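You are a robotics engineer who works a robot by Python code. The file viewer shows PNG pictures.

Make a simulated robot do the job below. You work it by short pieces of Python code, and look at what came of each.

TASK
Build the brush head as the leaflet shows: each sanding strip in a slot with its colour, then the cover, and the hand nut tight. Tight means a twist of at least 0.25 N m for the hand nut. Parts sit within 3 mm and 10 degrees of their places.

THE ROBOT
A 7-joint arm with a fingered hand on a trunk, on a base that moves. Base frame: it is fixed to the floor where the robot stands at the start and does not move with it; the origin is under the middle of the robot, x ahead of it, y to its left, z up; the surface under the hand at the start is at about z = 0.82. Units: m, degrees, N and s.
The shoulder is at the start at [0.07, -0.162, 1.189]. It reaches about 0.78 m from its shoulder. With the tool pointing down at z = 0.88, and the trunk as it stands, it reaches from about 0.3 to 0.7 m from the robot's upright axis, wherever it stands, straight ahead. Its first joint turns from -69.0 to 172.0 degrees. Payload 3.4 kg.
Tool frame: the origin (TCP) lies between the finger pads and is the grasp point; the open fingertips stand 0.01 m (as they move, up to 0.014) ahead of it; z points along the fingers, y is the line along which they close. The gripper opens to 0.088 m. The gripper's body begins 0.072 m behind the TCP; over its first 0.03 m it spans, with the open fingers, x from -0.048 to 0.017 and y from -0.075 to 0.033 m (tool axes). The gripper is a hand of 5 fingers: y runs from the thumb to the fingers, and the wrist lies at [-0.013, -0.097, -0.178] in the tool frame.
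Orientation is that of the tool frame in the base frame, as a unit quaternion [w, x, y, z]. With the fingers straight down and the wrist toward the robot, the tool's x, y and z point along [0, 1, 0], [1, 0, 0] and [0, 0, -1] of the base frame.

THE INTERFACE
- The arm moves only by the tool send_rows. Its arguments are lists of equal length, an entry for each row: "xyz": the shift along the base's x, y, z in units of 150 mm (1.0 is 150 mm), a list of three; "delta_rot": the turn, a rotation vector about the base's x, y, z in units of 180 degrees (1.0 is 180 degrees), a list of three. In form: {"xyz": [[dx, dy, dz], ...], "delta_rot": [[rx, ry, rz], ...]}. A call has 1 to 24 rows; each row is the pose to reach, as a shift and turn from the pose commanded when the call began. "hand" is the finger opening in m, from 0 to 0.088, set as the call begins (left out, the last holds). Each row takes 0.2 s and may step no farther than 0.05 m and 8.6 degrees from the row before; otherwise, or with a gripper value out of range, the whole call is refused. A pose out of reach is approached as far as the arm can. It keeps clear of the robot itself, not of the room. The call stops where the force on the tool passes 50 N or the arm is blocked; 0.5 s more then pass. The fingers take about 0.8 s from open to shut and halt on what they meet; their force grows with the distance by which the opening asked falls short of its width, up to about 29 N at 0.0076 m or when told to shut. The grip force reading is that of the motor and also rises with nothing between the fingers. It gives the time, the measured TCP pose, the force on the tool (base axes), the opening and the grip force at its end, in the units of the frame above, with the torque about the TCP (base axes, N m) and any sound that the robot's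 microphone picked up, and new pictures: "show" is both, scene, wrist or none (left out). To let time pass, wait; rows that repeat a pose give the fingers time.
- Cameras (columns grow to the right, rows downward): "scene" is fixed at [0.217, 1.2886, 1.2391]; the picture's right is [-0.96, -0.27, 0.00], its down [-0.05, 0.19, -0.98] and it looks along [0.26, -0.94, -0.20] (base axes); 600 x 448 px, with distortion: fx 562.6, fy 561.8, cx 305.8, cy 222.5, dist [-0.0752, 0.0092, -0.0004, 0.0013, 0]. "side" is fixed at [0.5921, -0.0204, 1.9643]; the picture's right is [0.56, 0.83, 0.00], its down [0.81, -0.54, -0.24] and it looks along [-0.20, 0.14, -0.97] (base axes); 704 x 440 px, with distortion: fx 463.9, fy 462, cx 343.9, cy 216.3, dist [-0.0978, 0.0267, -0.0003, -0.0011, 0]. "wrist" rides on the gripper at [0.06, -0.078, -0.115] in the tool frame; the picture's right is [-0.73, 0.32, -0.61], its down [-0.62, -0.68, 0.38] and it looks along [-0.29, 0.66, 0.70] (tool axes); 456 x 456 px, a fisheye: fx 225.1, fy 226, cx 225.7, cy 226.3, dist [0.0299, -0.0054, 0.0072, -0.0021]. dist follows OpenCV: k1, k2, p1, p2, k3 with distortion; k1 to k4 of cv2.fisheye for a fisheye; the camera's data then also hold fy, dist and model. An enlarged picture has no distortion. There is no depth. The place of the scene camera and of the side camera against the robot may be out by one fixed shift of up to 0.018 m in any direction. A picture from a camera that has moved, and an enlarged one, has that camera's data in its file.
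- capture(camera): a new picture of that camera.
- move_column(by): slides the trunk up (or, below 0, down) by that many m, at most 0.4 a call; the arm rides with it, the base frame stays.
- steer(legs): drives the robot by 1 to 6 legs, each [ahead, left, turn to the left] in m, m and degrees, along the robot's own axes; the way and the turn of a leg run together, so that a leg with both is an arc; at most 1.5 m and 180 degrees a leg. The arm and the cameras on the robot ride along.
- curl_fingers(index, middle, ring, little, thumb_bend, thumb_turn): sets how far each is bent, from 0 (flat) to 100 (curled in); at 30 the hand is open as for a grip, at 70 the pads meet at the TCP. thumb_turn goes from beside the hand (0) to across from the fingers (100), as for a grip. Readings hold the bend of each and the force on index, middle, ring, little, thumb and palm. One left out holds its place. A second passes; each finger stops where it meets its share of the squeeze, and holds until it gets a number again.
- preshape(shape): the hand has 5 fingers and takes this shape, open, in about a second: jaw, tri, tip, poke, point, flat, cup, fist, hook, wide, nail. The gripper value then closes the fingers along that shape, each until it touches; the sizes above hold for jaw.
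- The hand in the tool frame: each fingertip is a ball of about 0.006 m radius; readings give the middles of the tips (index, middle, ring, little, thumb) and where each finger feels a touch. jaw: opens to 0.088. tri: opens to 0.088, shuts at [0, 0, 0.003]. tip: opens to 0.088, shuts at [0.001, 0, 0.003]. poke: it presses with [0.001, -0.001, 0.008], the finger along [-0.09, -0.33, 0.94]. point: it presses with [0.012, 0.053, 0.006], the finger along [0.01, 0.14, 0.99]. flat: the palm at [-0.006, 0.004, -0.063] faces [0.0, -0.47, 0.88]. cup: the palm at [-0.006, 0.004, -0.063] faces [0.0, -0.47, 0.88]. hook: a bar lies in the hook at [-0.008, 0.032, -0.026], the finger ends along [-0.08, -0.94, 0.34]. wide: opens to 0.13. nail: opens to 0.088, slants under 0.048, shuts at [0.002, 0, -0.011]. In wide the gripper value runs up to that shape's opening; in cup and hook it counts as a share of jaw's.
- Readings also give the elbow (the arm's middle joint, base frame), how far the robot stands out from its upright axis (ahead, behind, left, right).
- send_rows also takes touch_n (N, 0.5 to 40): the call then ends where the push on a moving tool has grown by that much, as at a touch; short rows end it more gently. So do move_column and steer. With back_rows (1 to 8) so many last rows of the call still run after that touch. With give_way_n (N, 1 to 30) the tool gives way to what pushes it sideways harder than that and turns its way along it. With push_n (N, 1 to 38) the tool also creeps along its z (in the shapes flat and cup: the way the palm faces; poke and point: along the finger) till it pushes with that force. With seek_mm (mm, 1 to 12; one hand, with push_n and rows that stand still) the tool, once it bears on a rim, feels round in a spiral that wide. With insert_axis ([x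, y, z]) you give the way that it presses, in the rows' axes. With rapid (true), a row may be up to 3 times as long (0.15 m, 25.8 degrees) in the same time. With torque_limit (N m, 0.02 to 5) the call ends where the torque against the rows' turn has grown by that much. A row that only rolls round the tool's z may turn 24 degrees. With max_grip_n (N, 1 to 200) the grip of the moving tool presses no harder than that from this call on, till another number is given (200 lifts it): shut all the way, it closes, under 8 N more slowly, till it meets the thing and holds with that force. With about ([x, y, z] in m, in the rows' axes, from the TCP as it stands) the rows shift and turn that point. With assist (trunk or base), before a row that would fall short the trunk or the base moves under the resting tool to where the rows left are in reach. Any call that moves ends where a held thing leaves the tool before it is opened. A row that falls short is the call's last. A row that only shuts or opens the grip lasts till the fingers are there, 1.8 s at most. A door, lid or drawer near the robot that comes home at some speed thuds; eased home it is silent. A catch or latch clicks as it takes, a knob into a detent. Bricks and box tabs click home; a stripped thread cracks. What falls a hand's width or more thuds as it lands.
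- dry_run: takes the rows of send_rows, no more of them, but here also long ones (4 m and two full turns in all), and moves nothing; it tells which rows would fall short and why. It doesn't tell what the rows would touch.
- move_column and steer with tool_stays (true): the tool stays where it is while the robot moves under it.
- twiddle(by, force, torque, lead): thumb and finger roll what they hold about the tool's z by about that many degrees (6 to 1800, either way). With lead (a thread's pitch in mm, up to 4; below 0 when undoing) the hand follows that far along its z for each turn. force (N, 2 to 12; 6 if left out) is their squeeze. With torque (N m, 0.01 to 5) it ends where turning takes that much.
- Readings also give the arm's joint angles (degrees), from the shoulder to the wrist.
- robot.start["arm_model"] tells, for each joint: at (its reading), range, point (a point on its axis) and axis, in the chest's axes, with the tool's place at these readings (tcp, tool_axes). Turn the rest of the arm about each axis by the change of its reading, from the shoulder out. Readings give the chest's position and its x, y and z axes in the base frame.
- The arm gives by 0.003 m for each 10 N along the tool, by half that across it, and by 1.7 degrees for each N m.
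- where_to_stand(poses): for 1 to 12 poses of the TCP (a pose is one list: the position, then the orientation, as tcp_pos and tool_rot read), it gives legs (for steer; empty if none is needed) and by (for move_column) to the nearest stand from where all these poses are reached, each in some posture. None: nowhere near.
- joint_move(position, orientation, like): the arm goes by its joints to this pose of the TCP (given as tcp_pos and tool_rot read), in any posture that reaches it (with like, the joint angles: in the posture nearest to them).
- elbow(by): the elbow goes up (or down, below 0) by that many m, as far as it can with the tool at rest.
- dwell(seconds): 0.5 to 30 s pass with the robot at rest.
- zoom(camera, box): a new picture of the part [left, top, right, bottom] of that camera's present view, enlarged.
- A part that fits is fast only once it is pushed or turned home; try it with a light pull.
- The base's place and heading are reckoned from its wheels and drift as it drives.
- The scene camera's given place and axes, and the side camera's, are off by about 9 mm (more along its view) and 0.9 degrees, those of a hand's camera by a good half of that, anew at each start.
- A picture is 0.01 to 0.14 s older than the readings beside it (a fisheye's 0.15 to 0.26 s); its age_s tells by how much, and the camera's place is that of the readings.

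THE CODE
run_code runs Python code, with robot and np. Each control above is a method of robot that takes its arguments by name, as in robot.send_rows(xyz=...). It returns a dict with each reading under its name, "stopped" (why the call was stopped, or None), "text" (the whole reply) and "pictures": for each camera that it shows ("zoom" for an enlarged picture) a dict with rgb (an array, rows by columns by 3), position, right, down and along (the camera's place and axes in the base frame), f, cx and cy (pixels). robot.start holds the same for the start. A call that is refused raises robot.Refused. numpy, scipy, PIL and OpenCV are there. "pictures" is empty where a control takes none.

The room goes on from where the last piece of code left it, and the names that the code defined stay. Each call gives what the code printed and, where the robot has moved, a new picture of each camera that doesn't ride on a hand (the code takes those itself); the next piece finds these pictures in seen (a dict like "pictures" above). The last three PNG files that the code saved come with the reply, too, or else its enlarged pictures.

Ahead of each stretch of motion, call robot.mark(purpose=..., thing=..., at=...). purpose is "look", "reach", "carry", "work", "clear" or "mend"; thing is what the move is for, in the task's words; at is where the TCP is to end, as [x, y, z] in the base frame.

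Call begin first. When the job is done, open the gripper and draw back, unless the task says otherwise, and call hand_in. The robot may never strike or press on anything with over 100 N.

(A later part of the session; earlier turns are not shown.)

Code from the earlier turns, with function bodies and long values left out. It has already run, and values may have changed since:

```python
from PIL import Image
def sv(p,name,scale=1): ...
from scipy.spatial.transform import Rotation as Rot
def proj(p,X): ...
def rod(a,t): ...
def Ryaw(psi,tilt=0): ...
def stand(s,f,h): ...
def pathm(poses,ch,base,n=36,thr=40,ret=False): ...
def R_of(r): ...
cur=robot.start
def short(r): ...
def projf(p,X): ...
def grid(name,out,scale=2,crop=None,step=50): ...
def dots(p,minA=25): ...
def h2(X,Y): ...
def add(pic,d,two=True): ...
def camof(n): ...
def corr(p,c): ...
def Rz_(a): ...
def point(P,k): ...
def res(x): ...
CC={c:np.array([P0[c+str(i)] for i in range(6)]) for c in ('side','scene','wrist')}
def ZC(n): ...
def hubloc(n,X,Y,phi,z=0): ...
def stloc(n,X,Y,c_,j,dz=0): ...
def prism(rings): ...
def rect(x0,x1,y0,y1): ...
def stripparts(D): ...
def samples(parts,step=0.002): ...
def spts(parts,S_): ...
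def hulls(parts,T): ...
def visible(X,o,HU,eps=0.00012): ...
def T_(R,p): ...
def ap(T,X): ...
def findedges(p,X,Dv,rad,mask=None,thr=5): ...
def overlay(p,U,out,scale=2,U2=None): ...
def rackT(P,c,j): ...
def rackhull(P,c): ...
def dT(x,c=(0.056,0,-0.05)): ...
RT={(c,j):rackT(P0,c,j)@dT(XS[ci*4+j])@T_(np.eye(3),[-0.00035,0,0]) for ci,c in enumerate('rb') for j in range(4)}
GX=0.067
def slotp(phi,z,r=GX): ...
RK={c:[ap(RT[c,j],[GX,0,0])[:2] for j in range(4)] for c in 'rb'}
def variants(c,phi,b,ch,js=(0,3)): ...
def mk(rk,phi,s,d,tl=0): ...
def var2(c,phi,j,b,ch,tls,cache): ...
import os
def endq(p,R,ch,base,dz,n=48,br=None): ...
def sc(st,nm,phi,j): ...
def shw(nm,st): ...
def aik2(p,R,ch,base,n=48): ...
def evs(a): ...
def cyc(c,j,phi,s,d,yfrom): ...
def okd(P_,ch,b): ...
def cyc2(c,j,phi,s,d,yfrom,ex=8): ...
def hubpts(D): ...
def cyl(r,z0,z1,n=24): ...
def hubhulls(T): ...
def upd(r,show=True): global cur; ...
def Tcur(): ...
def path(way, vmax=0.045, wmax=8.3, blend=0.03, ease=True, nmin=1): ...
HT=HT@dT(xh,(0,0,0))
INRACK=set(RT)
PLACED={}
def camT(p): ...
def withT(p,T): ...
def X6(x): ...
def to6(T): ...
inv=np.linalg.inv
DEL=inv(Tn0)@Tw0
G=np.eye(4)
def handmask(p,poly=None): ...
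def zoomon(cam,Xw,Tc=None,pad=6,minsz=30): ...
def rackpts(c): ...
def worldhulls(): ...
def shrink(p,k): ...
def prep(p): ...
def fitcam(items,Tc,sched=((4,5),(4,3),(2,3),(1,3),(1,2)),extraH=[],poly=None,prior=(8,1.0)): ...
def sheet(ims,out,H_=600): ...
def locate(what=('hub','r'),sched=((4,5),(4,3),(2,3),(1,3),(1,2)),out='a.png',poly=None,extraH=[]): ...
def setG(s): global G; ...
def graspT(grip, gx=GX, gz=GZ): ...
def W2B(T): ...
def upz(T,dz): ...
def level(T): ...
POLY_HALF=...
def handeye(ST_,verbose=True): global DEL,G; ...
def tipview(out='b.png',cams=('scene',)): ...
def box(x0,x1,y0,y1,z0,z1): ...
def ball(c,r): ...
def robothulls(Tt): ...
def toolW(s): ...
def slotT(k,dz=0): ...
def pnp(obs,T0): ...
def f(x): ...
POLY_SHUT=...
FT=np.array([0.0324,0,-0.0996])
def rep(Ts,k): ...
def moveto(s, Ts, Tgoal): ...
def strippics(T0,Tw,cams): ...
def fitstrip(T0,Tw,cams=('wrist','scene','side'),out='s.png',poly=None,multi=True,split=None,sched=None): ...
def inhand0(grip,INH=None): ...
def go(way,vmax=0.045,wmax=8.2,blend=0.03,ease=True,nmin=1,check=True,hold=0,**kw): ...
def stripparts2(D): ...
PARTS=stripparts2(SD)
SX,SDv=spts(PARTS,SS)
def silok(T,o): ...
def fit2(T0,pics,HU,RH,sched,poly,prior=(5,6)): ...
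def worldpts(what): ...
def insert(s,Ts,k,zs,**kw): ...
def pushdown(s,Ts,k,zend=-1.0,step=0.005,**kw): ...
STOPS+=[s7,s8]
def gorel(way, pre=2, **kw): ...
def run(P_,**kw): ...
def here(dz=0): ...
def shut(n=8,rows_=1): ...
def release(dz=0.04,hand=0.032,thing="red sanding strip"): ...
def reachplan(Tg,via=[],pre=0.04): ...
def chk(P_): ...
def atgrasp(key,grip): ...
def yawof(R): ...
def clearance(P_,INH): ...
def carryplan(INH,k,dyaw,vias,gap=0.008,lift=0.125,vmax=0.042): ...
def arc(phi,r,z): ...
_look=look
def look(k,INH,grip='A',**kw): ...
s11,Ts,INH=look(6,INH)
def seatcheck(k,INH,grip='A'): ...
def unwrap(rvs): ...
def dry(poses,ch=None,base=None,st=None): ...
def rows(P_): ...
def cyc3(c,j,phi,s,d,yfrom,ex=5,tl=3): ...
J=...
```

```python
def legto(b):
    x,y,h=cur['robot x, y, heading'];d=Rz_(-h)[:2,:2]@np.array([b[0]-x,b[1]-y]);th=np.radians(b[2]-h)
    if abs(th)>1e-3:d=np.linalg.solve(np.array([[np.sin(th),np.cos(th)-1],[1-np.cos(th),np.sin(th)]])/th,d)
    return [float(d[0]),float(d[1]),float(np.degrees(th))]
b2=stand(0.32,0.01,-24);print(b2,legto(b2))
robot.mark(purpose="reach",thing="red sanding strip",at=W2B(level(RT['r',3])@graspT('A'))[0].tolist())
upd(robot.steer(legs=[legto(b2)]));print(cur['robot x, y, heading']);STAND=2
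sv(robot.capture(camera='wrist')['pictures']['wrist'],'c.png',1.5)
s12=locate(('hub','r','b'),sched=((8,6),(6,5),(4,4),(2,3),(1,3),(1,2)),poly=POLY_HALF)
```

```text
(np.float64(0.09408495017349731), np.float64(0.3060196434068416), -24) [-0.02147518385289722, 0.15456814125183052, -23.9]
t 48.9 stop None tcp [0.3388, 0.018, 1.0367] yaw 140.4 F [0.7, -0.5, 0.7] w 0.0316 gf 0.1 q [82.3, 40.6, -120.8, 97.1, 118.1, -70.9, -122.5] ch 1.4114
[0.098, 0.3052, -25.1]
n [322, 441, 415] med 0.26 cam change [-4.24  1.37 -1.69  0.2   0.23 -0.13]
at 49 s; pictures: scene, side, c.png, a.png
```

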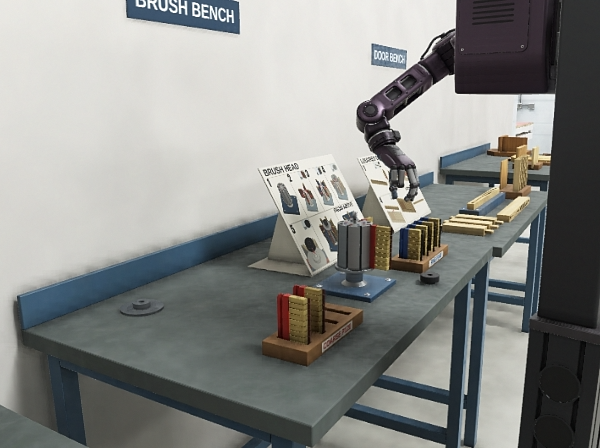

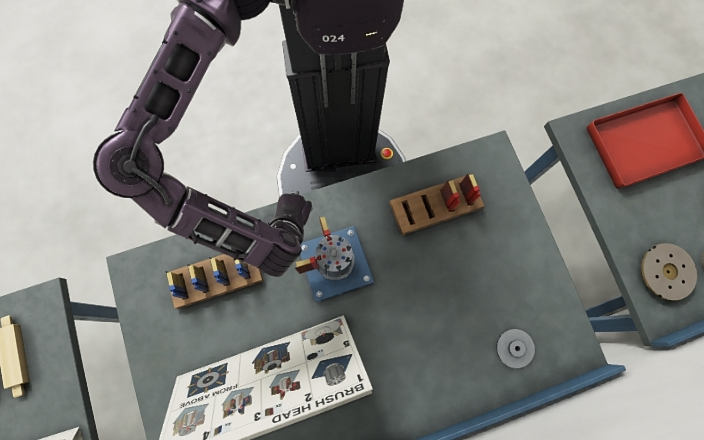

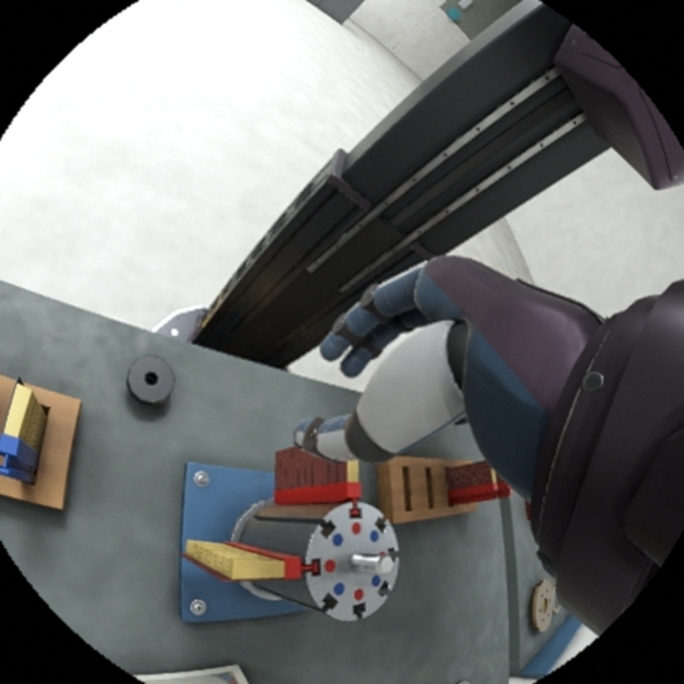

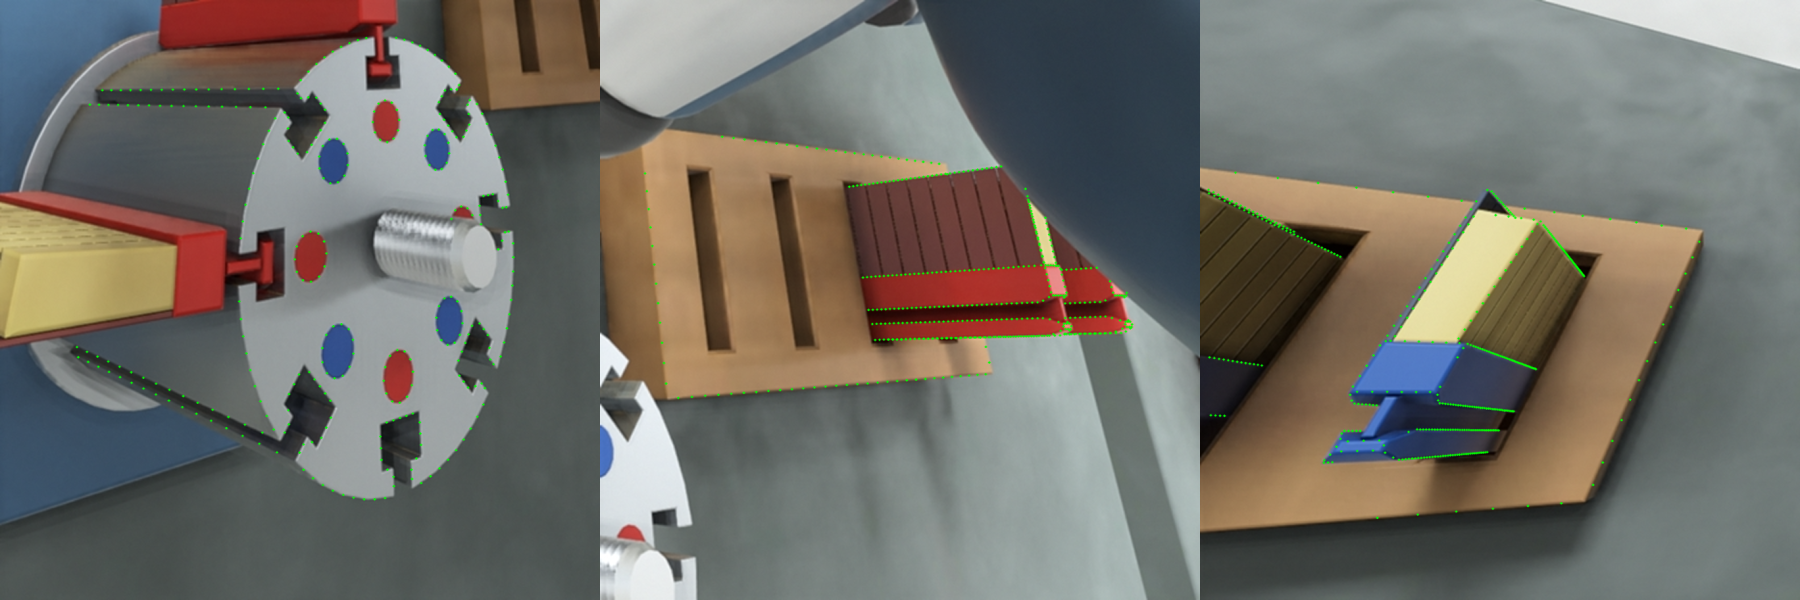

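```python
setG(s12)
bb=tuple(cur['robot x, y, heading']);chh=cur['chest position'][2]
print([(j[2],j[1],okd(cyc3(*j,140),chh,bb)) for j in J[:4]])
Tg=level(RT['r',2])@graspT('A')
robot.mark(purpose="reach",thing="red sanding strip",at=W2B(Tg)[0].tolist())
P_=path([(np.array([0.36,0.18,1.04]),Ryaw(108)),W2B(upz(Tg,0.06)),W2B(upz(Tg,0.04))],0.045,8.2,0.025);run(chk(P_+[P_[-1]]))
s13=locate(('r',),sched=((8,6),(6,5),(4,4),(2,3),(1,3),(1,2)),poly=POLY_HALF);setG(s13);print(W2B(Tg)[0])
```

```text
[(75, 2, True), (75, 3, True), (-15, 2, True), (-15, 3, True)]
t 51.6 stop None tcp [0.4563, 0.3854, 0.9586] yaw 74.8 F [0.6, 0.0, -0.7] w 0.0316 gf 0.1 q [55.6, -3.8, -107.7, 80.3, 62.3, -35.3, -8.1] ch 1.4107
{"joints allow a turn about the tool's z of": [70.0, -50.0]}
n [502] med 0.26 cam change [ 2.71 -2.73 -0.9   0.36 -0.06  0.16]
[0.4561 0.3809 0.9142]
at 52 s; pictures: scene, side, a.png
```

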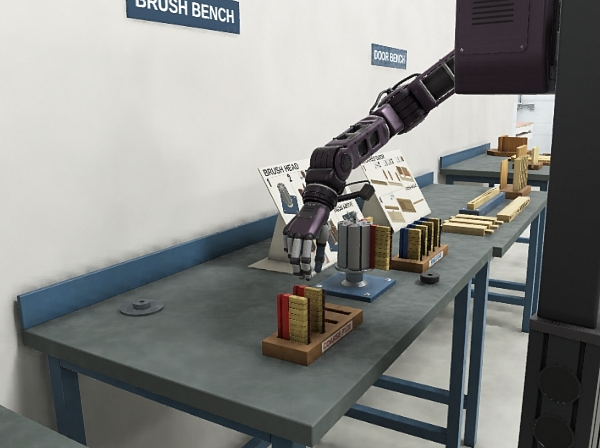

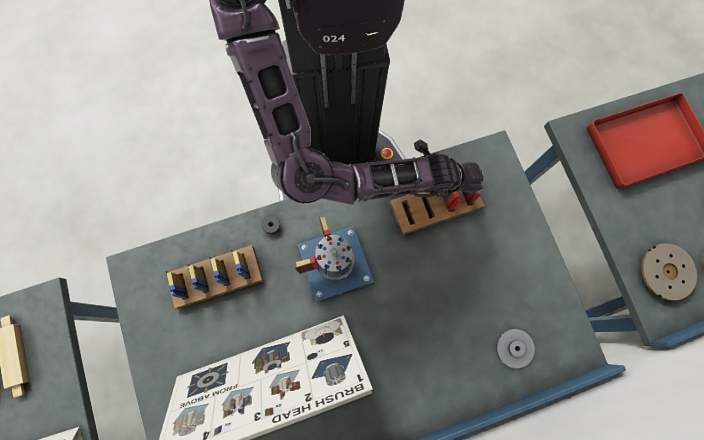

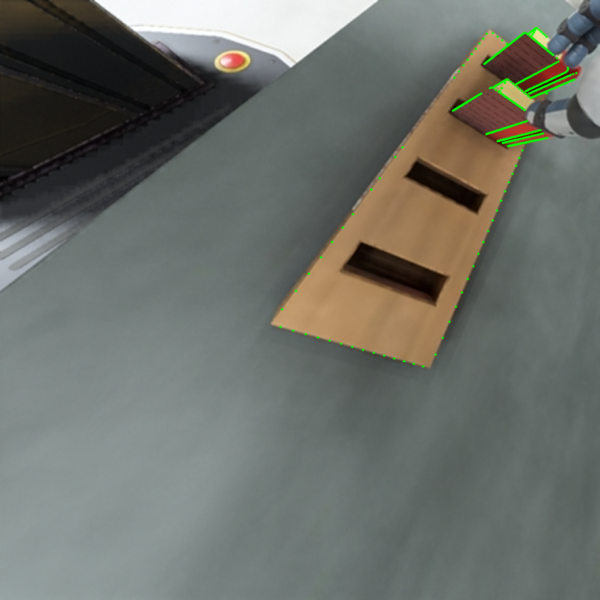

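```python
def locate(what=('hub','r'),sched=((4,5),(4,3),(2,3),(1,3),(1,2)),out='a.png',poly=None,extraH=[]):
    Tn=camT(robot.capture(camera='wrist')['pictures']['wrist']);Tc=G@Tn@DEL;items=[]
    for w in what:
        X=ap(HT,cyl(42,-45,0)) if w=='hub' else worldpts(w)[0]
        L=ap(inv(Tc),X);X=X[L[:,2]>0.55*np.linalg.norm(L,axis=1)]
        if len(X)<20:continue
        p=zoomon('wrist',X,Tc)
        if p is not None:items.append((p,w))
    Tn=camT(items[0][0]);Tw,M,so=fitcam(items,Tc,sched,extraH,poly,prior=(2,0.15))
    print('n',[len(m[1]) for m in M],'med',np.median(abs(so.fun)).round(2),'cam change',to6(inv(Tc)@Tw).round(2))
    sheet([overlay(m[0],proj(withT(m[0],Tw),m[1]),None) for m in M],out)
    return dict(stand=STAND,Tn=Tn,Tw=Tw,Tt=Tcur())
s13=locate(('r',),poly=POLY_HALF);setG(s13);STOPS.append(s13);print(W2B(Tg)[0])
run([W2B(upz(Tg,z)) for z in(0.034,0.02,0.007,0)])
shut(8);INRACK.discard(('r',2))
def atgrasp(key,grip):
    s=locate((key[0],),poly=POLY_SHUT,extraH=hulls(PARTS,RT[key]))
    Ts,M=fitstrip(RT[key],s['Tw'],multi=False);I=inv(toolW(s))@Ts;print('vs nominal',to6(graspT(grip)@I@T_(np.eye(3),[GX,0,0])).round(1))
    os.remove('a.png');os.remove('s.png');assert min(cur['finger forces'][0]+cur['finger forces'][1],cur['finger forces'][4])>2;return s,Ts,I
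s14,Ts,INH=atgrasp(('r',2),'A');INH1=INH
def carryplan(INH,k,dyaw,vias,gap=0.007,lift=0.125,vmax=0.042):
    p0,R0=here();Th=slotT(k,0.0995+gap)@inv(INH);pe,Re=W2B(Th)
    pts=[p0+[0,0,0.035],p0+[0,0,lift]]+[np.array(v) for v in vias]+[pe+[0,0,0.018]]
    d=np.r_[0,0,np.cumsum([np.linalg.norm(b-a) for a,b in zip(pts[1:-1],pts[2:])])];d/=d[-1]
    Rerr=Rot.from_matrix(Re@(Rz_(dyaw)@R0).T).as_rotvec()
    way=[(p,Rot.from_rotvec(Rerr*t).as_matrix()@Rz_(dyaw*t)@R0) for p,t in zip(pts,d)]
    P_=[(p0+[0,0,0.008],R0)]+path(way,vmax,8.3,0.028,ease=False)
    return P_+[(pe+[0,0,0.007],Re),(pe+[0,0,0.001],Re)]+[(pe,Re)]*3
INH=inv(graspT('A'))@dT([0,-0.3,-1.7,1,-0.5,0],(GX,0,-0.012))
P_=carryplan(INH,2,-90,[arc(80,0.16,1.09)]);print(len(P_));print(clearance(P_,INH));chk(P_)
robot.mark(purpose="carry",thing="red sanding strip",at=W2B(slotT(2)@inv(INH))[0].tolist())
run(P_);print(cur['finger forces'],cur['fingertips'])
s15,Ts,INH=look(2,INH,what=('hub','b'))
```

```text
n [518] med 0.27 cam change [-0.16 -0.21  0.08  0.25  0.    0.19]
[0.4563 0.3807 0.9143]
t 53.1 stop None tcp [0.4579, 0.3813, 0.9125] yaw 74.4 F [0.4, -0.3, -0.2] w 0.0316 gf 0.0 q [44.1, -4.3, -99.3, 69.6, 61.1, -37.2, -23.1] ch 1.411
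{"joints allow a turn about the tool's z of": [60.0, -30.0]}
t 54.6 stop None tcp [0.458, 0.3812, 0.9127] yaw 74.4 F [0.1, -0.2, -0.7] w 0.0048 gf 7.8 q [44.2, -4.2, -99.3, 69.7, 61.1, -37.2, -23.0] ch 1.411
{'mean force': [-0.12, -0.16, 0.4], 'touch': [[0.0081, 0.0057, 0.0034], [-0.0069, 0.0052, 0.0032], None, None, [-0.0007, -0.0055, 0.0035]], "joints allow a turn about the tool's z of": [60.0, -30.0]}
[5.3, 2.8, 0.1, 0.0, 8.1, 0.1] [[0.0082, 0.0103, 0.0041], [-0.0072, 0.0105, 0.0023], [-0.0212, -0.0055, -0.048], [-0.0299, -0.0057, -0.0536], [0.0002, -0.0103, 0.0032]]
n [124] med 0.21 cam change [-0.5  -0.3   1.42 -0.02  0.02  0.19]
strip [('wrist', 140, 0.41), ('scene', 135, 0.37)] scores [217]
vs nominal [69.1 -0.8  1.8  1.  -0.2  1.9]
20
[[221 221 221 216 189 162 136 110  85  62  43  27  24  24  24  13   7   6   6   6]
 [305 305 305 300 273 246 220 194 169 144 120  95  71  47  25  25  25  25  25  25]
 [ 41  41  41  47  69  89 109 130 151 172 193 215 238 261 247 244 242 242 242 242]]
t 58.8 stop None tcp [0.4551, 0.1193, 1.0745] yaw -14.8 F [0.6, -0.5, -0.6] w 0.0063 gf 8.4 q [83.5, 26.4, -121.2, 127.4, 24.3, -77.5, 110.0] ch 1.408
{'mean force': [-0.29, 0.16, 0.13], 'touch': [[0.0072, 0.0057, 0.0038], [-0.0066, 0.0063, 0.0037], None, None, [0.0001, -0.0058, 0.003]], "joints allow a turn about the tool's z of": [60.0, -70.0]}
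[4.6, 3.6, 0.1, 0.0, 8.2, 0.1] [[0.0068, 0.009, 0.0038], [-0.0072, 0.0105, 0.0023], [-0.0205, -0.0041, -0.055], [-0.0307, -0.004, -0.059], [0.0002, -0.0103, 0.0032]]
n [231, 984] med 0.37 cam change [-1.96 -0.02 -0.31 -0.07 -0.04  0.16]
strip [('wrist', 214, 0.41), ('scene', 307, 0.27)] scores [427, 427, 242, 410, 426, 426, 426]
  only ['wrist']  rot [0.34 1.14 2.2 ] foot tip err [-1.7   0.67 12.05] top err [  0.3    0.13 111.63]
  only ['scene']  rot [0.14 1.39 2.31] foot tip err [-2.6   0.58 11.74] top err [ -0.19   0.39 111.31]
  rot [0.07 1.26 2.41] foot tip err [-1.51  0.9  11.85] top err [  0.68   0.84 111.42]
  in hand moved [ 0.35 -1.02  4.4   0.07  1.62  2.24] vs nominal [70.  -0.3  1.7  1.1  1.1  2.3]
at 59 s; pictures: scene, side, look.png
```

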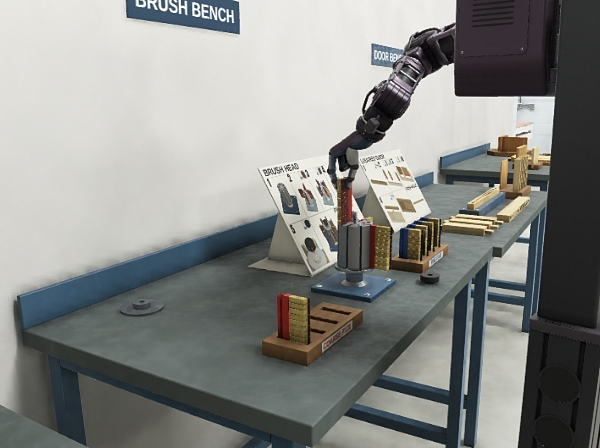

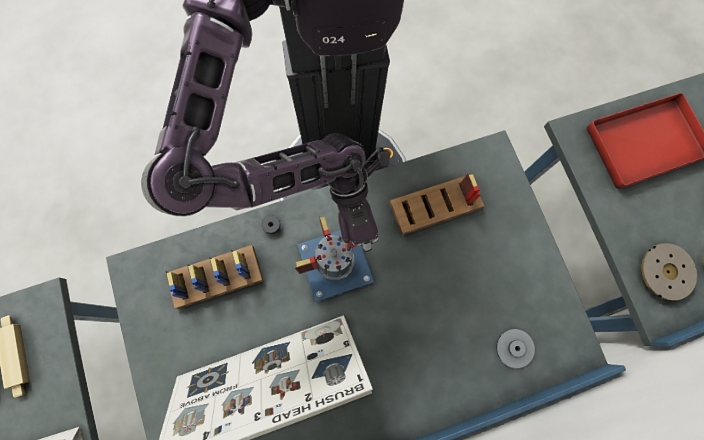

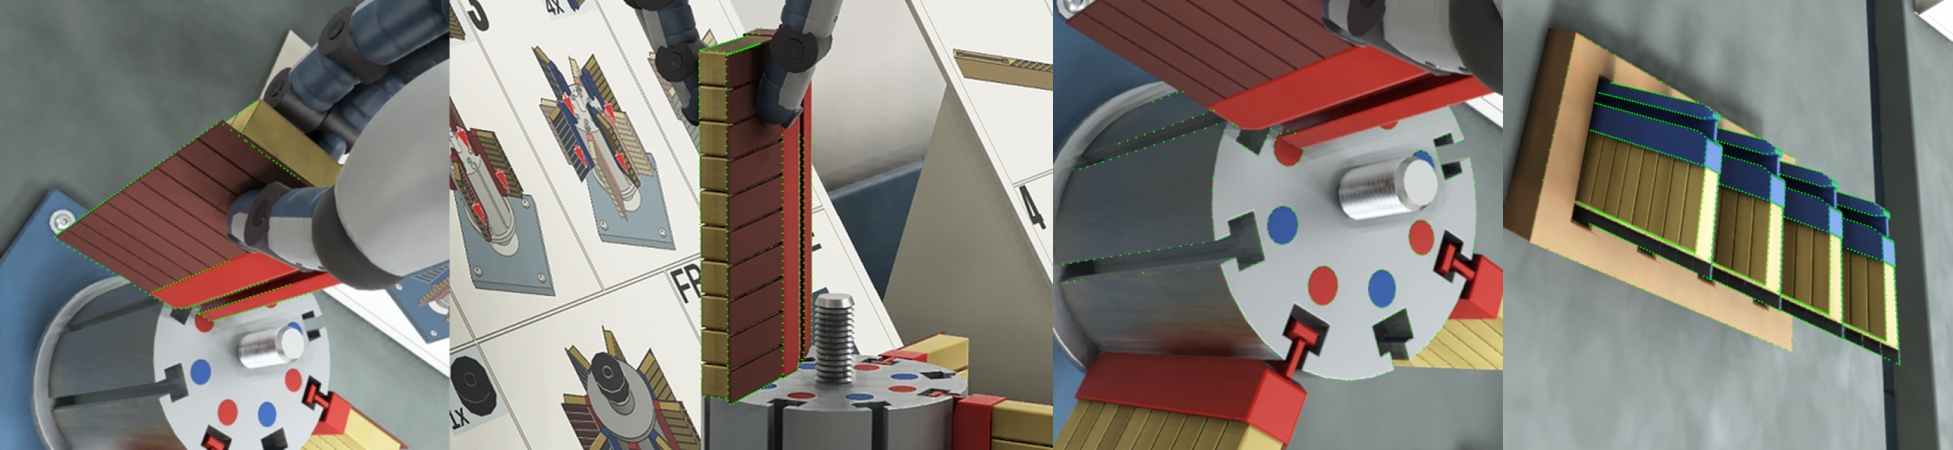

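```python
STOPS.append(s15)
insert(s15,Ts,2,[109,105.5,102,99,96,92,87],touch_n=2.0)
s16,Ts,INH=look(2,INH)
def entered(Ts,k):
    e=ap(inv(slotT(k))@Ts,FT)*1000-[32.4,0,0];return e[2]<-7 and abs(e[0])<1.3 and abs(e[1])<1.3
print(entered(Ts,2))
if entered(Ts,2):
    pushdown(s16,Ts,2,touch_n=3)
    def flush(k):
        p=corr(zoomon('scene',ap(slotT(k),box(.025,.09,-.008,.008,-.105,.01)),pad=3),CC['scene']);T=slotT(k);v=visible(ap(T,SX),p['position'],hulls(PARTS,T)+worldhulls())
        sheet([overlay(p,proj(p,ap(T,SX[v][::2])),None)],'flush.png',520)
    flush(2)
```

```text
t 60.7 stop None tcp [0.4567, 0.1196, 1.0483] yaw -17.4 F [0.7, -0.1, 0.3] w 0.0063 gf 8.5 q [78.6, 25.4, -122.0, 122.9, 20.1, -76.9, 112.4] ch 1.414
{'touch': [[0.0071, 0.0057, 0.0041], [-0.0071, 0.0066, 0.0033], None, None, [0.0, -0.0058, 0.0032]], "joints allow a turn about the tool's z of": [60.0, -80.0]}
n [205] med 0.15 cam change [ 0.46 -1.55  0.38 -0.04  0.01 -0.09]
strip [('wrist', 167, 0.39), ('scene', 294, 0.35)] scores [365, 363, 345, 355, 363, 365, 363]
  only ['wrist']  rot [ 0.33  0.46 -0.49] foot tip err [ -0.56  -0.36 -13.16] top err [ 0.24 -0.94 86.44]
  only ['scene']  rot [-0.05  0.51 -0.21] foot tip err [ -0.45   0.32 -13.75] top err [ 0.43  0.41 85.84]
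  rot [-0.03  0.45  0.18] foot tip err [  0.3    0.33 -13.67] top err [ 1.08  0.38 85.92]
  in hand moved [ 0.71  0.53 -0.45 -0.05 -0.16  0.31] vs nominal [70.4  0.5  1.4  1.   0.9  2.6]
True
t 64.8 stop None tcp [0.457, 0.1193, 0.9622] yaw -17.4 F [0.3, 2.7, 0.7] w 0.005 gf 7.5 q [67.9, 22.5, -125.3, 108.7, 10.3, -69.6, 114.8] ch 1.4117
{'touch': [[0.0079, 0.0049, 0.0036], [-0.0077, 0.0061, 0.003], None, None, [-0.0003, -0.0069, 0.003]], "joints allow a turn about the tool's z of": [70.0, -350.0]}
at 65 s; pictures: scene, side, look.png, flush.png
```

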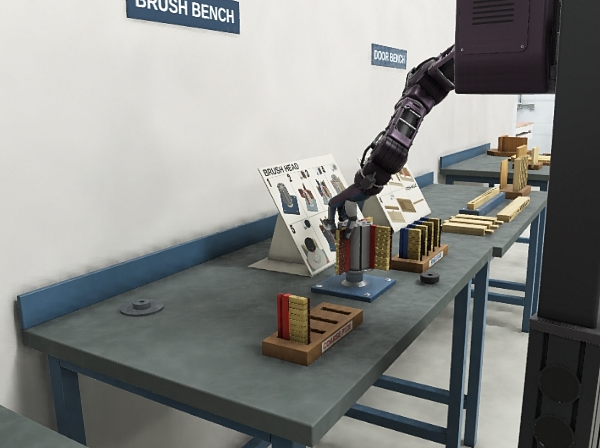

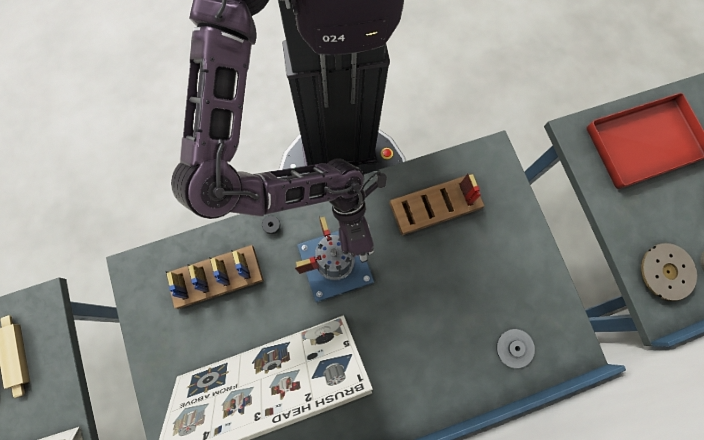

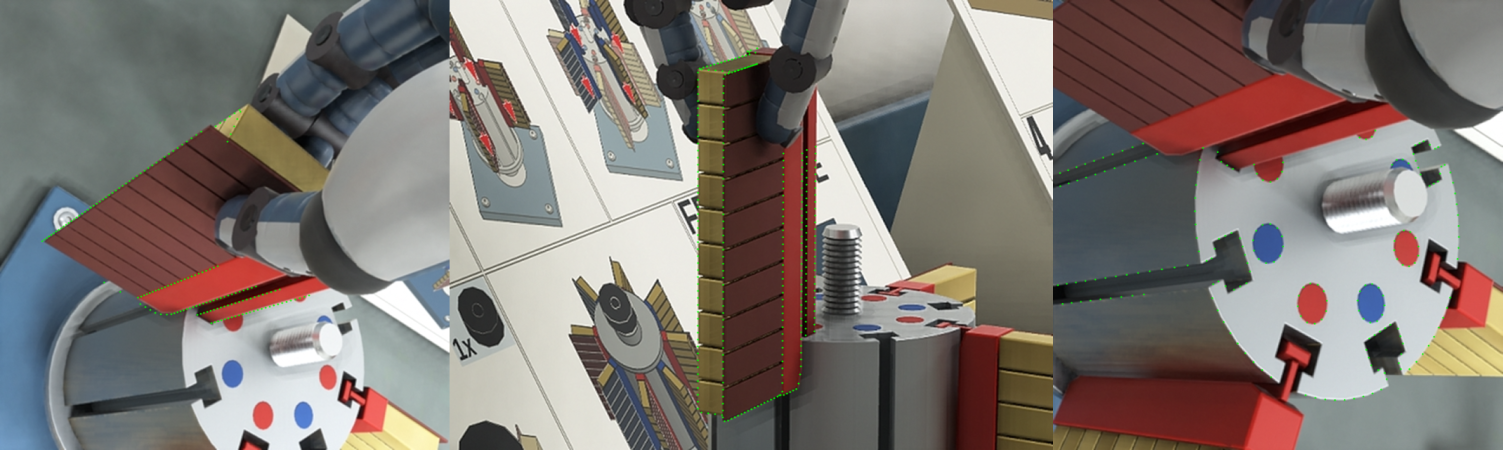

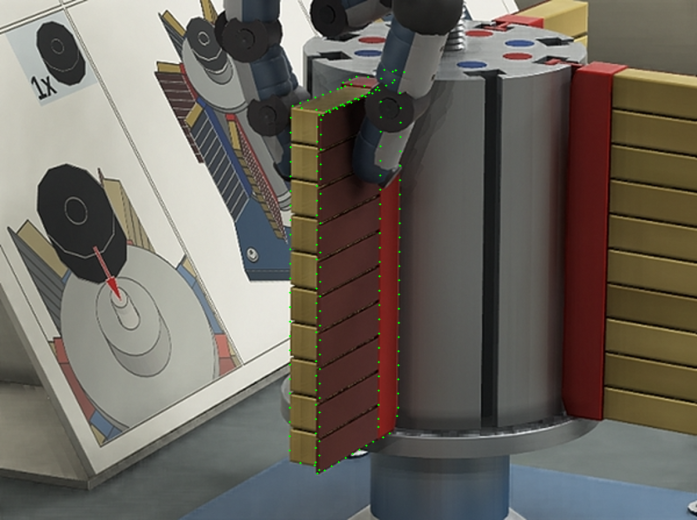

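```python
PLACED[2]=slotT(2);STOPS.append(s16);handeye(STOPS,False)
release()
Tg=level(RT['r',3])@graspT('A')
robot.mark(purpose="reach",thing="red sanding strip",at=W2B(Tg)[0].tolist())
P_=reachplan(Tg,[(np.array(cur['tcp_pos'])+[0.0,0.07,0.012],Rz_(20)@R_of(cur))]);run(chk(P_))
shut(8);INRACK.discard(('r',3))
s17,Ts,INH=atgrasp(('r',3),'A')
def carryplan(INH,k,dyaw,vias,gap=0.008,lift=0.125,vmax=0.042,wmax=8.3):
    p0,R0=here();Th=slotT(k,0.0995+gap)@inv(INH);pe,Re=W2B(Th)
    pts=[p0+[0,0,0.035],p0+[0,0,lift]]+[np.array(v) for v in vias]+[pe+[0,0,0.018]]
    d=np.r_[0,0,np.cumsum([np.linalg.norm(b-a) for a,b in zip(pts[1:-1],pts[2:])])];d/=d[-1]
    Rerr=Rot.from_matrix(Re@(Rz_(dyaw)@R0).T).as_rotvec()
    way=[(p,Rot.from_rotvec(Rerr*t).as_matrix()@Rz_(dyaw*t)@R0) for p,t in zip(pts,d)]
    P_=[(p0+[0,0,0.008],R0)]+path(way,vmax,wmax,0.028,ease=False)
    return P_+[(pe+[0,0,0.007],Re),(pe+[0,0,0.001],Re)]+[(pe,Re)]*3
P_=carryplan(INH,0,-180,[arc(72,0.24,1.06),arc(48,0.13,1.09)],lift=0.05,wmax=12);print(len(P_));print(clearance(P_,INH));print(short(robot.dry_run(**rows(P_[-24:]))))
```

```text
t 67.2 stop None tcp [0.4561, 0.1193, 1.0001] yaw -17.4 F [0.2, 0.2, 0.6] w 0.0319 gf 0.0 q [72.5, 24.3, -123.8, 115.9, 14.2, -73.4, 113.3] ch 1.4117
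{"joints allow a turn about the tool's z of": [10.0, -360.0]}
t 71.3 stop None tcp [0.4716, 0.4304, 0.9171] yaw 74.6 F [0.2, 0.5, -0.2] w 0.0319 gf 0.0 q [49.3, -15.6, -110.1, 58.2, 72.2, -30.1, -21.4] ch 1.4119
{"joints allow a turn about the tool's z of": [0.0, 0.0]}
t 73.3 stop None tcp [0.4718, 0.4303, 0.9169] yaw 74.6 F [-0.6, 0.2, 0.5] w 0.0062 gf 7.5 q [49.3, -15.6, -110.1, 58.3, 72.2, -30.1, -21.3] ch 1.4119
{'mean force': [-0.04, 0.03, 0.28], 'touch': [[0.0077, 0.0041, 0.0041], [-0.0079, 0.0044, 0.0029], None, None, [0.0016, -0.0083, 0.0019]], "joints allow a turn about the tool's z of": [0.0, 0.0]}
[4.8, 3.4, 0.1, 0.1, 8.0, 0.0] [[0.0077, 0.0083, 0.0039], [-0.0072, 0.0086, 0.0033], [-0.0215, -0.006, -0.0508], [-0.0301, -0.0056, -0.0558], [0.0003, -0.0116, 0.0038]]
n [51] med 0.08 cam change [-1.39  2.76  5.61 -0.02  0.02  0.07]
strip [('wrist', 185, 0.38), ('scene', 210, 1.16)] scores [237]
vs nominal [72.5  5.   2.3 -1.  -0.2  4.6]
23
[[275 273 249 223 198 174 152 131 109  86  65  45  32  27  27  27  26  25  14   8   7   7   7]
 [359 357 333 307 282 258 236 215 193 169 147 125 105  85  63  43  28  25  25  25  25  25  25]
 [563 562 542 517 493 470 448 429 408 386 365 344 324 304 282 261 240 221 218 216 216 216 216]]
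every row is in reach
at 73 s; pictures: scene, side, 718_zoom.png, 719_zoom.png, 720_zoom.png
```

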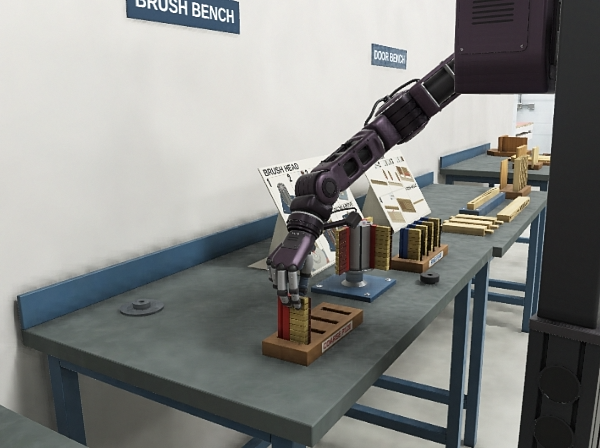

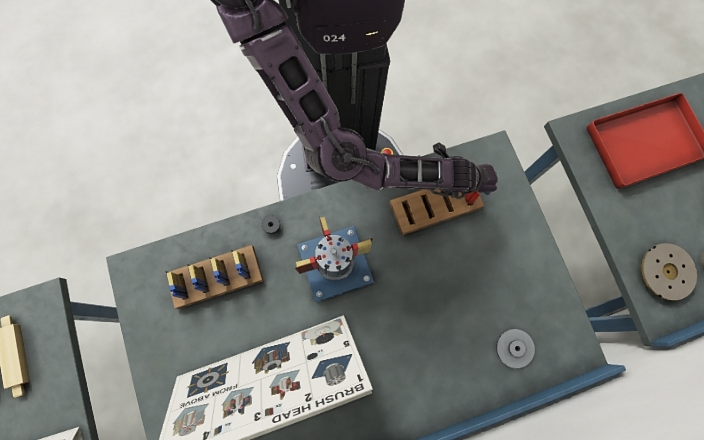

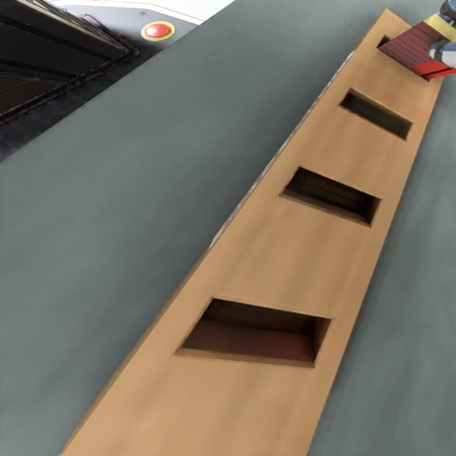

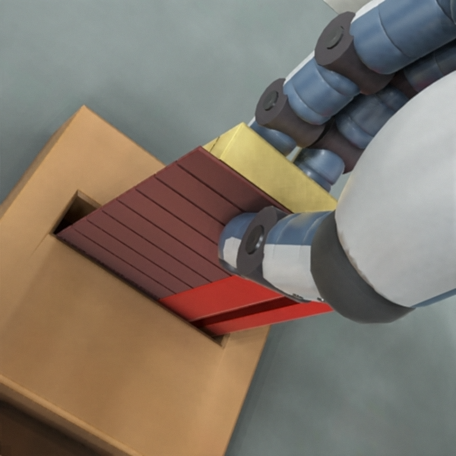

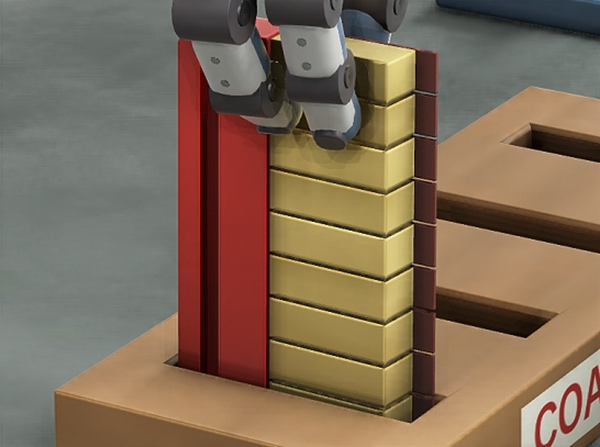

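```python
def atgrasp(key,grip):
    Tn=camT(robot.capture(camera='wrist')['pictures']['wrist']);s=dict(Tw=G@Tn@DEL)
    Ts,M=fitstrip(RT[key],s['Tw'],cams=('wrist',),multi=True);I=inv(toolW(s))@Ts;print('vs nominal',to6(graspT(grip)@I@T_(np.eye(3),[GX,0,0])).round(1))
    os.rename('s.png','grasp.png');assert min(cur['finger forces'][0]+cur['finger forces'][1],cur['finger forces'][4])>2;return s,Ts,I
s17,Ts,INH=atgrasp(('r',3),'A')
P_=carryplan(INH,0,-180,[arc(72,0.24,1.06),arc(48,0.13,1.09)],lift=0.075,wmax=12.3,gap=0.009);print(len(P_));print(clearance(P_,INH));chk(P_)
assert len(P_)<=24
robot.mark(purpose="carry",thing="red sanding strip",at=W2B(slotT(0)@inv(INH))[0].tolist())
run(P_,rapid=True);print(cur['finger forces'],cur['fingertips'])
s18,Ts,INH=look(0,INH,what=('hub','b'))
```

```text
strip [('wrist', 194, 0.36)] scores [125, 126, 99, 149, 126, 149, 126]
vs nominal [71.   2.5 -1.  -0.4 -0.6  3.2]
23
[[276 276 264 236 208 182 157 134 111  87  65  44  29  24  25  26  26  26  15   9   8   8   8]
 [360 360 348 320 292 266 241 218 195 171 148 126 105  84  63  43  28  25  25  25  25  25  25]
 [565 565 557 529 503 478 454 432 410 387 365 344 324 303 281 260 240 222 218 216 216 216 216]]
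t 78.0 stop None tcp [0.499, 0.0358, 1.0753] yaw -108.4 F [-0.2, 0.5, -1.1] w 0.0053 gf 8.7 q [95.5, 2.7, -136.0, 85.5, 90.2, -80.1, 164.3] ch 1.4222
{'mean force': [-0.16, 0.04, -0.2], 'touch': [[0.008, 0.004, 0.0042], [-0.0074, 0.0035, 0.0025], None, None, [0.0021, -0.0083, 0.0035]], "joints allow a turn about the tool's z of": [30.0, -140.0]}
[4.9, 3.3, 0.0, 0.0, 8.4, 0.0] [[0.0077, 0.0083, 0.0039], [-0.0072, 0.0086, 0.0033], [-0.0212, -0.0031, -0.0556], [-0.0304, -0.0052, -0.0584], [0.0023, -0.0125, 0.0028]]
n [231, 310] med 0.23 cam change [-0.54 -0.29  0.92 -0.33  0.05 -0.05]
strip [('wrist', 234, 0.58), ('scene', 354, 0.32), ('side', 173, 0.63)] scores [577, 363, 573, 575, 380, 577, 214]
  only ['wrist']  rot [ 0.3   0.24 -2.59] foot tip err [-0.81 -1.9   7.41] top err [ -0.41  -2.44 107.01]
  only ['scene', 'side']  rot [ 0.25  0.18 -2.61] foot tip err [-1.12 -1.73  6.94] top err [ -0.82  -2.17 106.54]
  rot [ 0.3   0.23 -2.3 ] foot tip err [-0.9  -2.08  7.02] top err [ -0.52  -2.62 106.61]
  in hand moved [ 0.26 -0.44 -1.75 -0.29 -0.01 -2.13] vs nominal [71.3  1.3 -2.8 -0.7 -0.6  1. ]
at 78 s; pictures: scene, side, grasp.png
```

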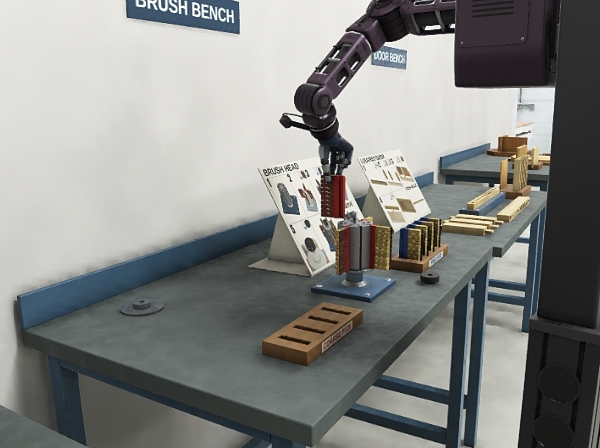

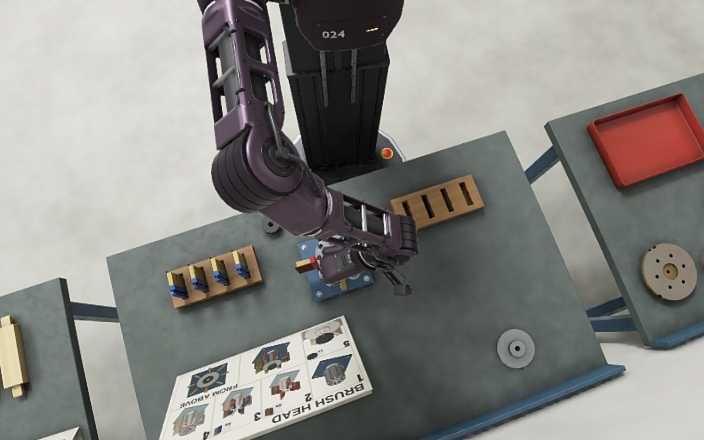

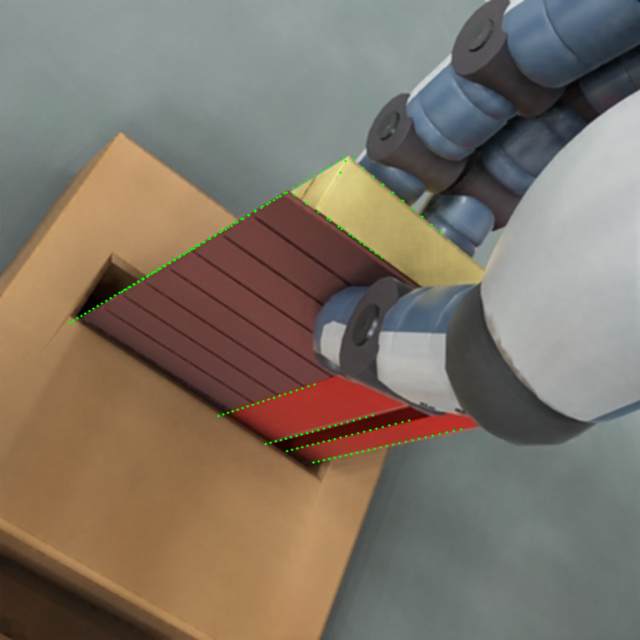

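```python
NPIC=[0]
def flush(k):
    p=corr(zoomon('scene',ap(slotT(k),box(.0,.09,-.008,.008,-.105,.01)),pad=3),CC['scene']);T=slotT(k);v=visible(ap(T,SX),p['position'],hulls(PARTS,T)+worldhulls())
    NPIC[0]+=1;sheet([overlay(p,proj(p,ap(T,SX[v][::2])),None)],f'flush{NPIC[0]}.png',480)
def look(k,INH,grip='A',**kw):
    o=_look(k,INH,grip,**kw);a=np.array(Image.open('a.png'));s=np.array(Image.open('s.png'));os.remove('a.png');os.remove('s.png');NPIC[0]+=1;sheet([s,a],f'look{NPIC[0]}.png',400);return o
def enterzs(Ts,k):
    h=ap(inv(slotT(k))@Ts,FT)[2]*1000+99.5
    return ([h-1.5,(h+102)/2] if h>107 else [h-1.5])+[102,99,96,92,87]
def putin(s,Ts,INH,k,grip='A',**kw):
    insert(s,Ts,k,enterzs(Ts,k),touch_n=2.0)
    s,Ts,INH=look(k,INH,grip,**kw);ok=entered(Ts,k);print('entered',ok)
    if ok: pushdown(s,Ts,k,touch_n=3);flush(k)
    return s,Ts,INH
STOPS.append(s18)
s19,Ts,INH=putin(s18,Ts,INH,0)
```

```text
t 79.9 stop None tcp [0.5015, 0.0414, 1.0526] yaw -106.1 F [-0.5, 0.9, 0.0] w 0.0057 gf 7.6 q [92.5, 1.0, -136.9, 83.1, 87.6, -79.1, 164.1] ch 1.4222
{'touch': [[0.0071, 0.0042, 0.0036], [-0.0071, 0.0052, 0.004], None, None, [0.0007, -0.0071, 0.0029]], "joints allow a turn about the tool's z of": [30.0, -240.0]}
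n [196] med 0.25 cam change [ 0.42  0.73  0.02 -0.11  0.04 -0.12]
strip [('wrist', 216, 0.46), ('scene', 331, 0.36), ('side', 163, 0.52)] scores [563, 259, 562, 459, 562, 563, 189]
  only ['wrist']  rot [-0.21 -0.25  0.79] foot tip err [  0.37   0.11 -14.08] top err [-0.07  0.47 85.52]
  only ['scene', 'side']  rot [-0.55 -0.39  1.02] foot tip err [  0.47   0.16 -13.75] top err [-0.2   1.11 85.85]
  rot [-0.37 -0.21  1.22] foot tip err [  0.53  -0.   -13.6 ] top err [ 0.15  0.63 86.  ]
  in hand moved [ 0.13 -0.58  0.55  0.01 -0.18  1.23] vs nominal [71.1  1.4 -2.1 -0.6 -0.8  2.3]
entered True
t 83.9 stop None tcp [0.501, 0.0397, 0.9672] yaw -106.0 F [-0.2, -0.3, -0.1] w 0.0057 gf 7.8 q [78.7, -2.0, -138.7, 68.0, 81.7, -75.6, 161.3] ch 1.421
{'touch': [[0.0073, 0.0052, 0.0044], [-0.0071, 0.0043, 0.0034], None, None, [0.0014, -0.0071, 0.0025]], "joints allow a turn about the tool's z of": [40.0, -220.0]}
at 84 s; pictures: scene, side, look1.png, flush2.png
```

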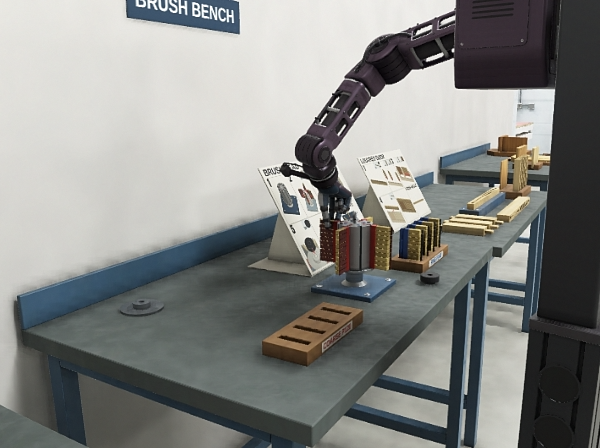

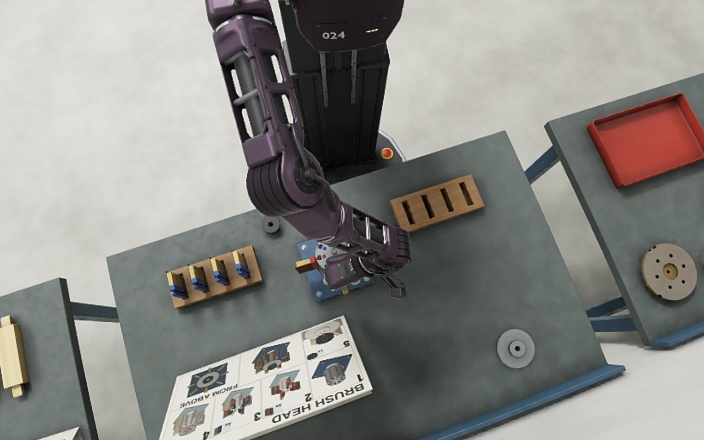

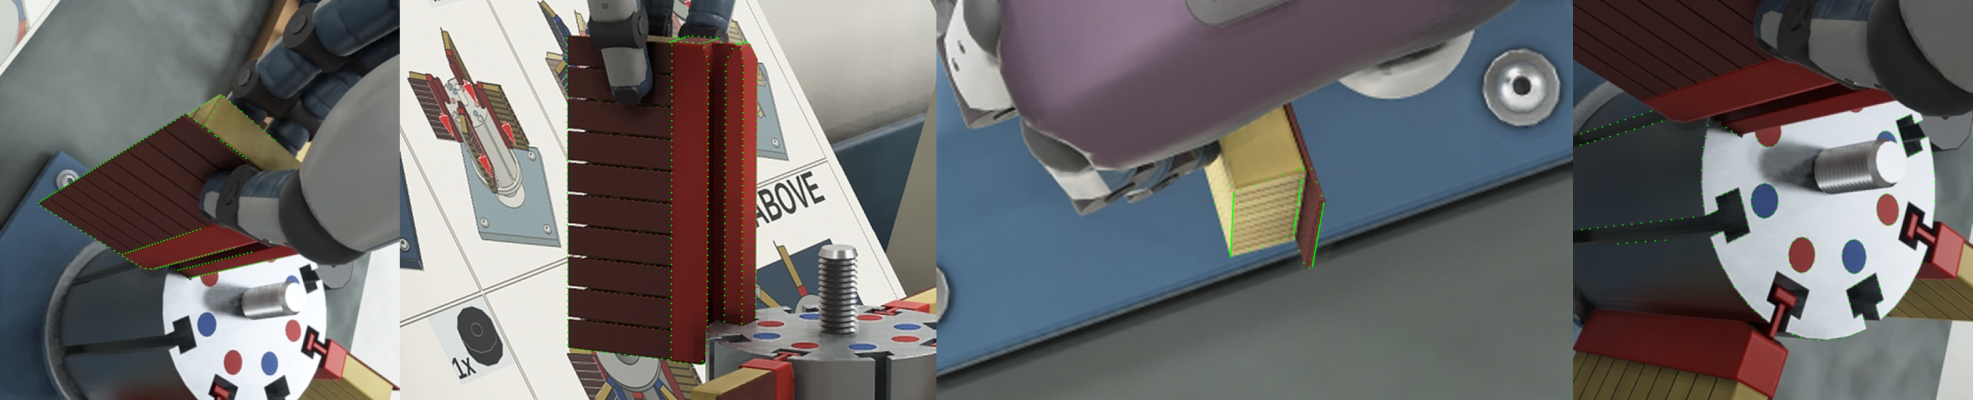

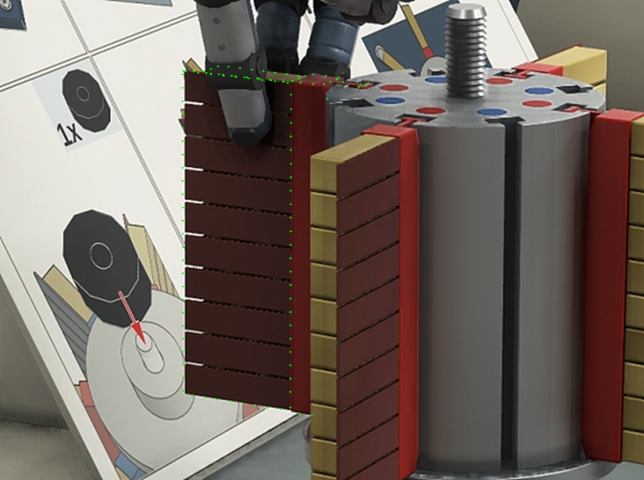

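```python
PLACED[0]=slotT(0);STOPS.append(s19);handeye(STOPS,False)
release(0.06)
bb=tuple(cur['robot x, y, heading']);chh=cur['chest position'][2]
for ch in(chh,1.39,1.36):
    print(round(ch,2))
    for phi,s,d in((300,-270,135),(30,-270,225),(30,-90,-135),(120,-90,-45),(210,-90,45),(120,-270,-45),(210,-270,45)):
        print('  ',phi,'A' if s==-90 else 'B',[okd(cyc3('b',j,phi,s,d,-106),ch,bb) for j in range(4)],[round(pathm(mk(RK['b'][j],phi,s,d),ch,bb)) for j in range(4)])
```

```text
t 86.2 stop None tcp [0.5028, 0.0397, 1.0275] yaw -106.1 F [-0.1, -0.2, -0.3] w 0.0309 gf 0.0 q [87.6, 1.6, -135.0, 79.7, 83.6, -80.3, 163.6] ch 1.421
{"joints allow a turn about the tool's z of": [40.0, -240.0]}
1.42
   300 B [True, True, False, False] [16, 12, 6, 2]
   30 B [True, True, False, False] [10, 10, 7, 2]
   30 A [False, False, True, True] [-99, -99, 4, 3]
   120 A [False, False, True, True] [-99, -99, -99, 2]
   210 A [False, False, True, True] [-99, -99, 14, 17]
   120 B [False, False, False, False] [-99, 2, -99, 1]
   210 B [False, False, False, False] [-99, -99, -99, -99]
1.39
   300 B [True, False, False, False] [13, 9, 4, 0]
   30 B [True, False, False, False] [12, 11, 4, 1]
   30 A [False, False, True, True] [-99, -99, 3, 1]
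   120 A [False, False, True, True] [-99, -99, -99, 6]
   210 A [False, False, True, True] [-99, -99, 16, 16]
   120 B [False, False, False, False] [-99, 1, -99, 1]
   210 B [False, False, False, False] [-99, -99, -99, -99]
1.36
   300 B [False, False, False, False] [11, 6, 1, -99]
   30 B [False, False, False, False] [11, 8, 1, -99]
   30 A [False, True, True, True] [-99, 4, 1, 5]
   120 A [False, True, True, True] [-99, -99, -99, 3]
   210 A [False, True, True, True] [-99, 6, 15, 16]
   120 B [False, False, False, False] [-99, 0, -99, -99]
   210 B [False, False, False, False] [-99, -99, -99, -99]
at 86 s; pictures: scene, side
```

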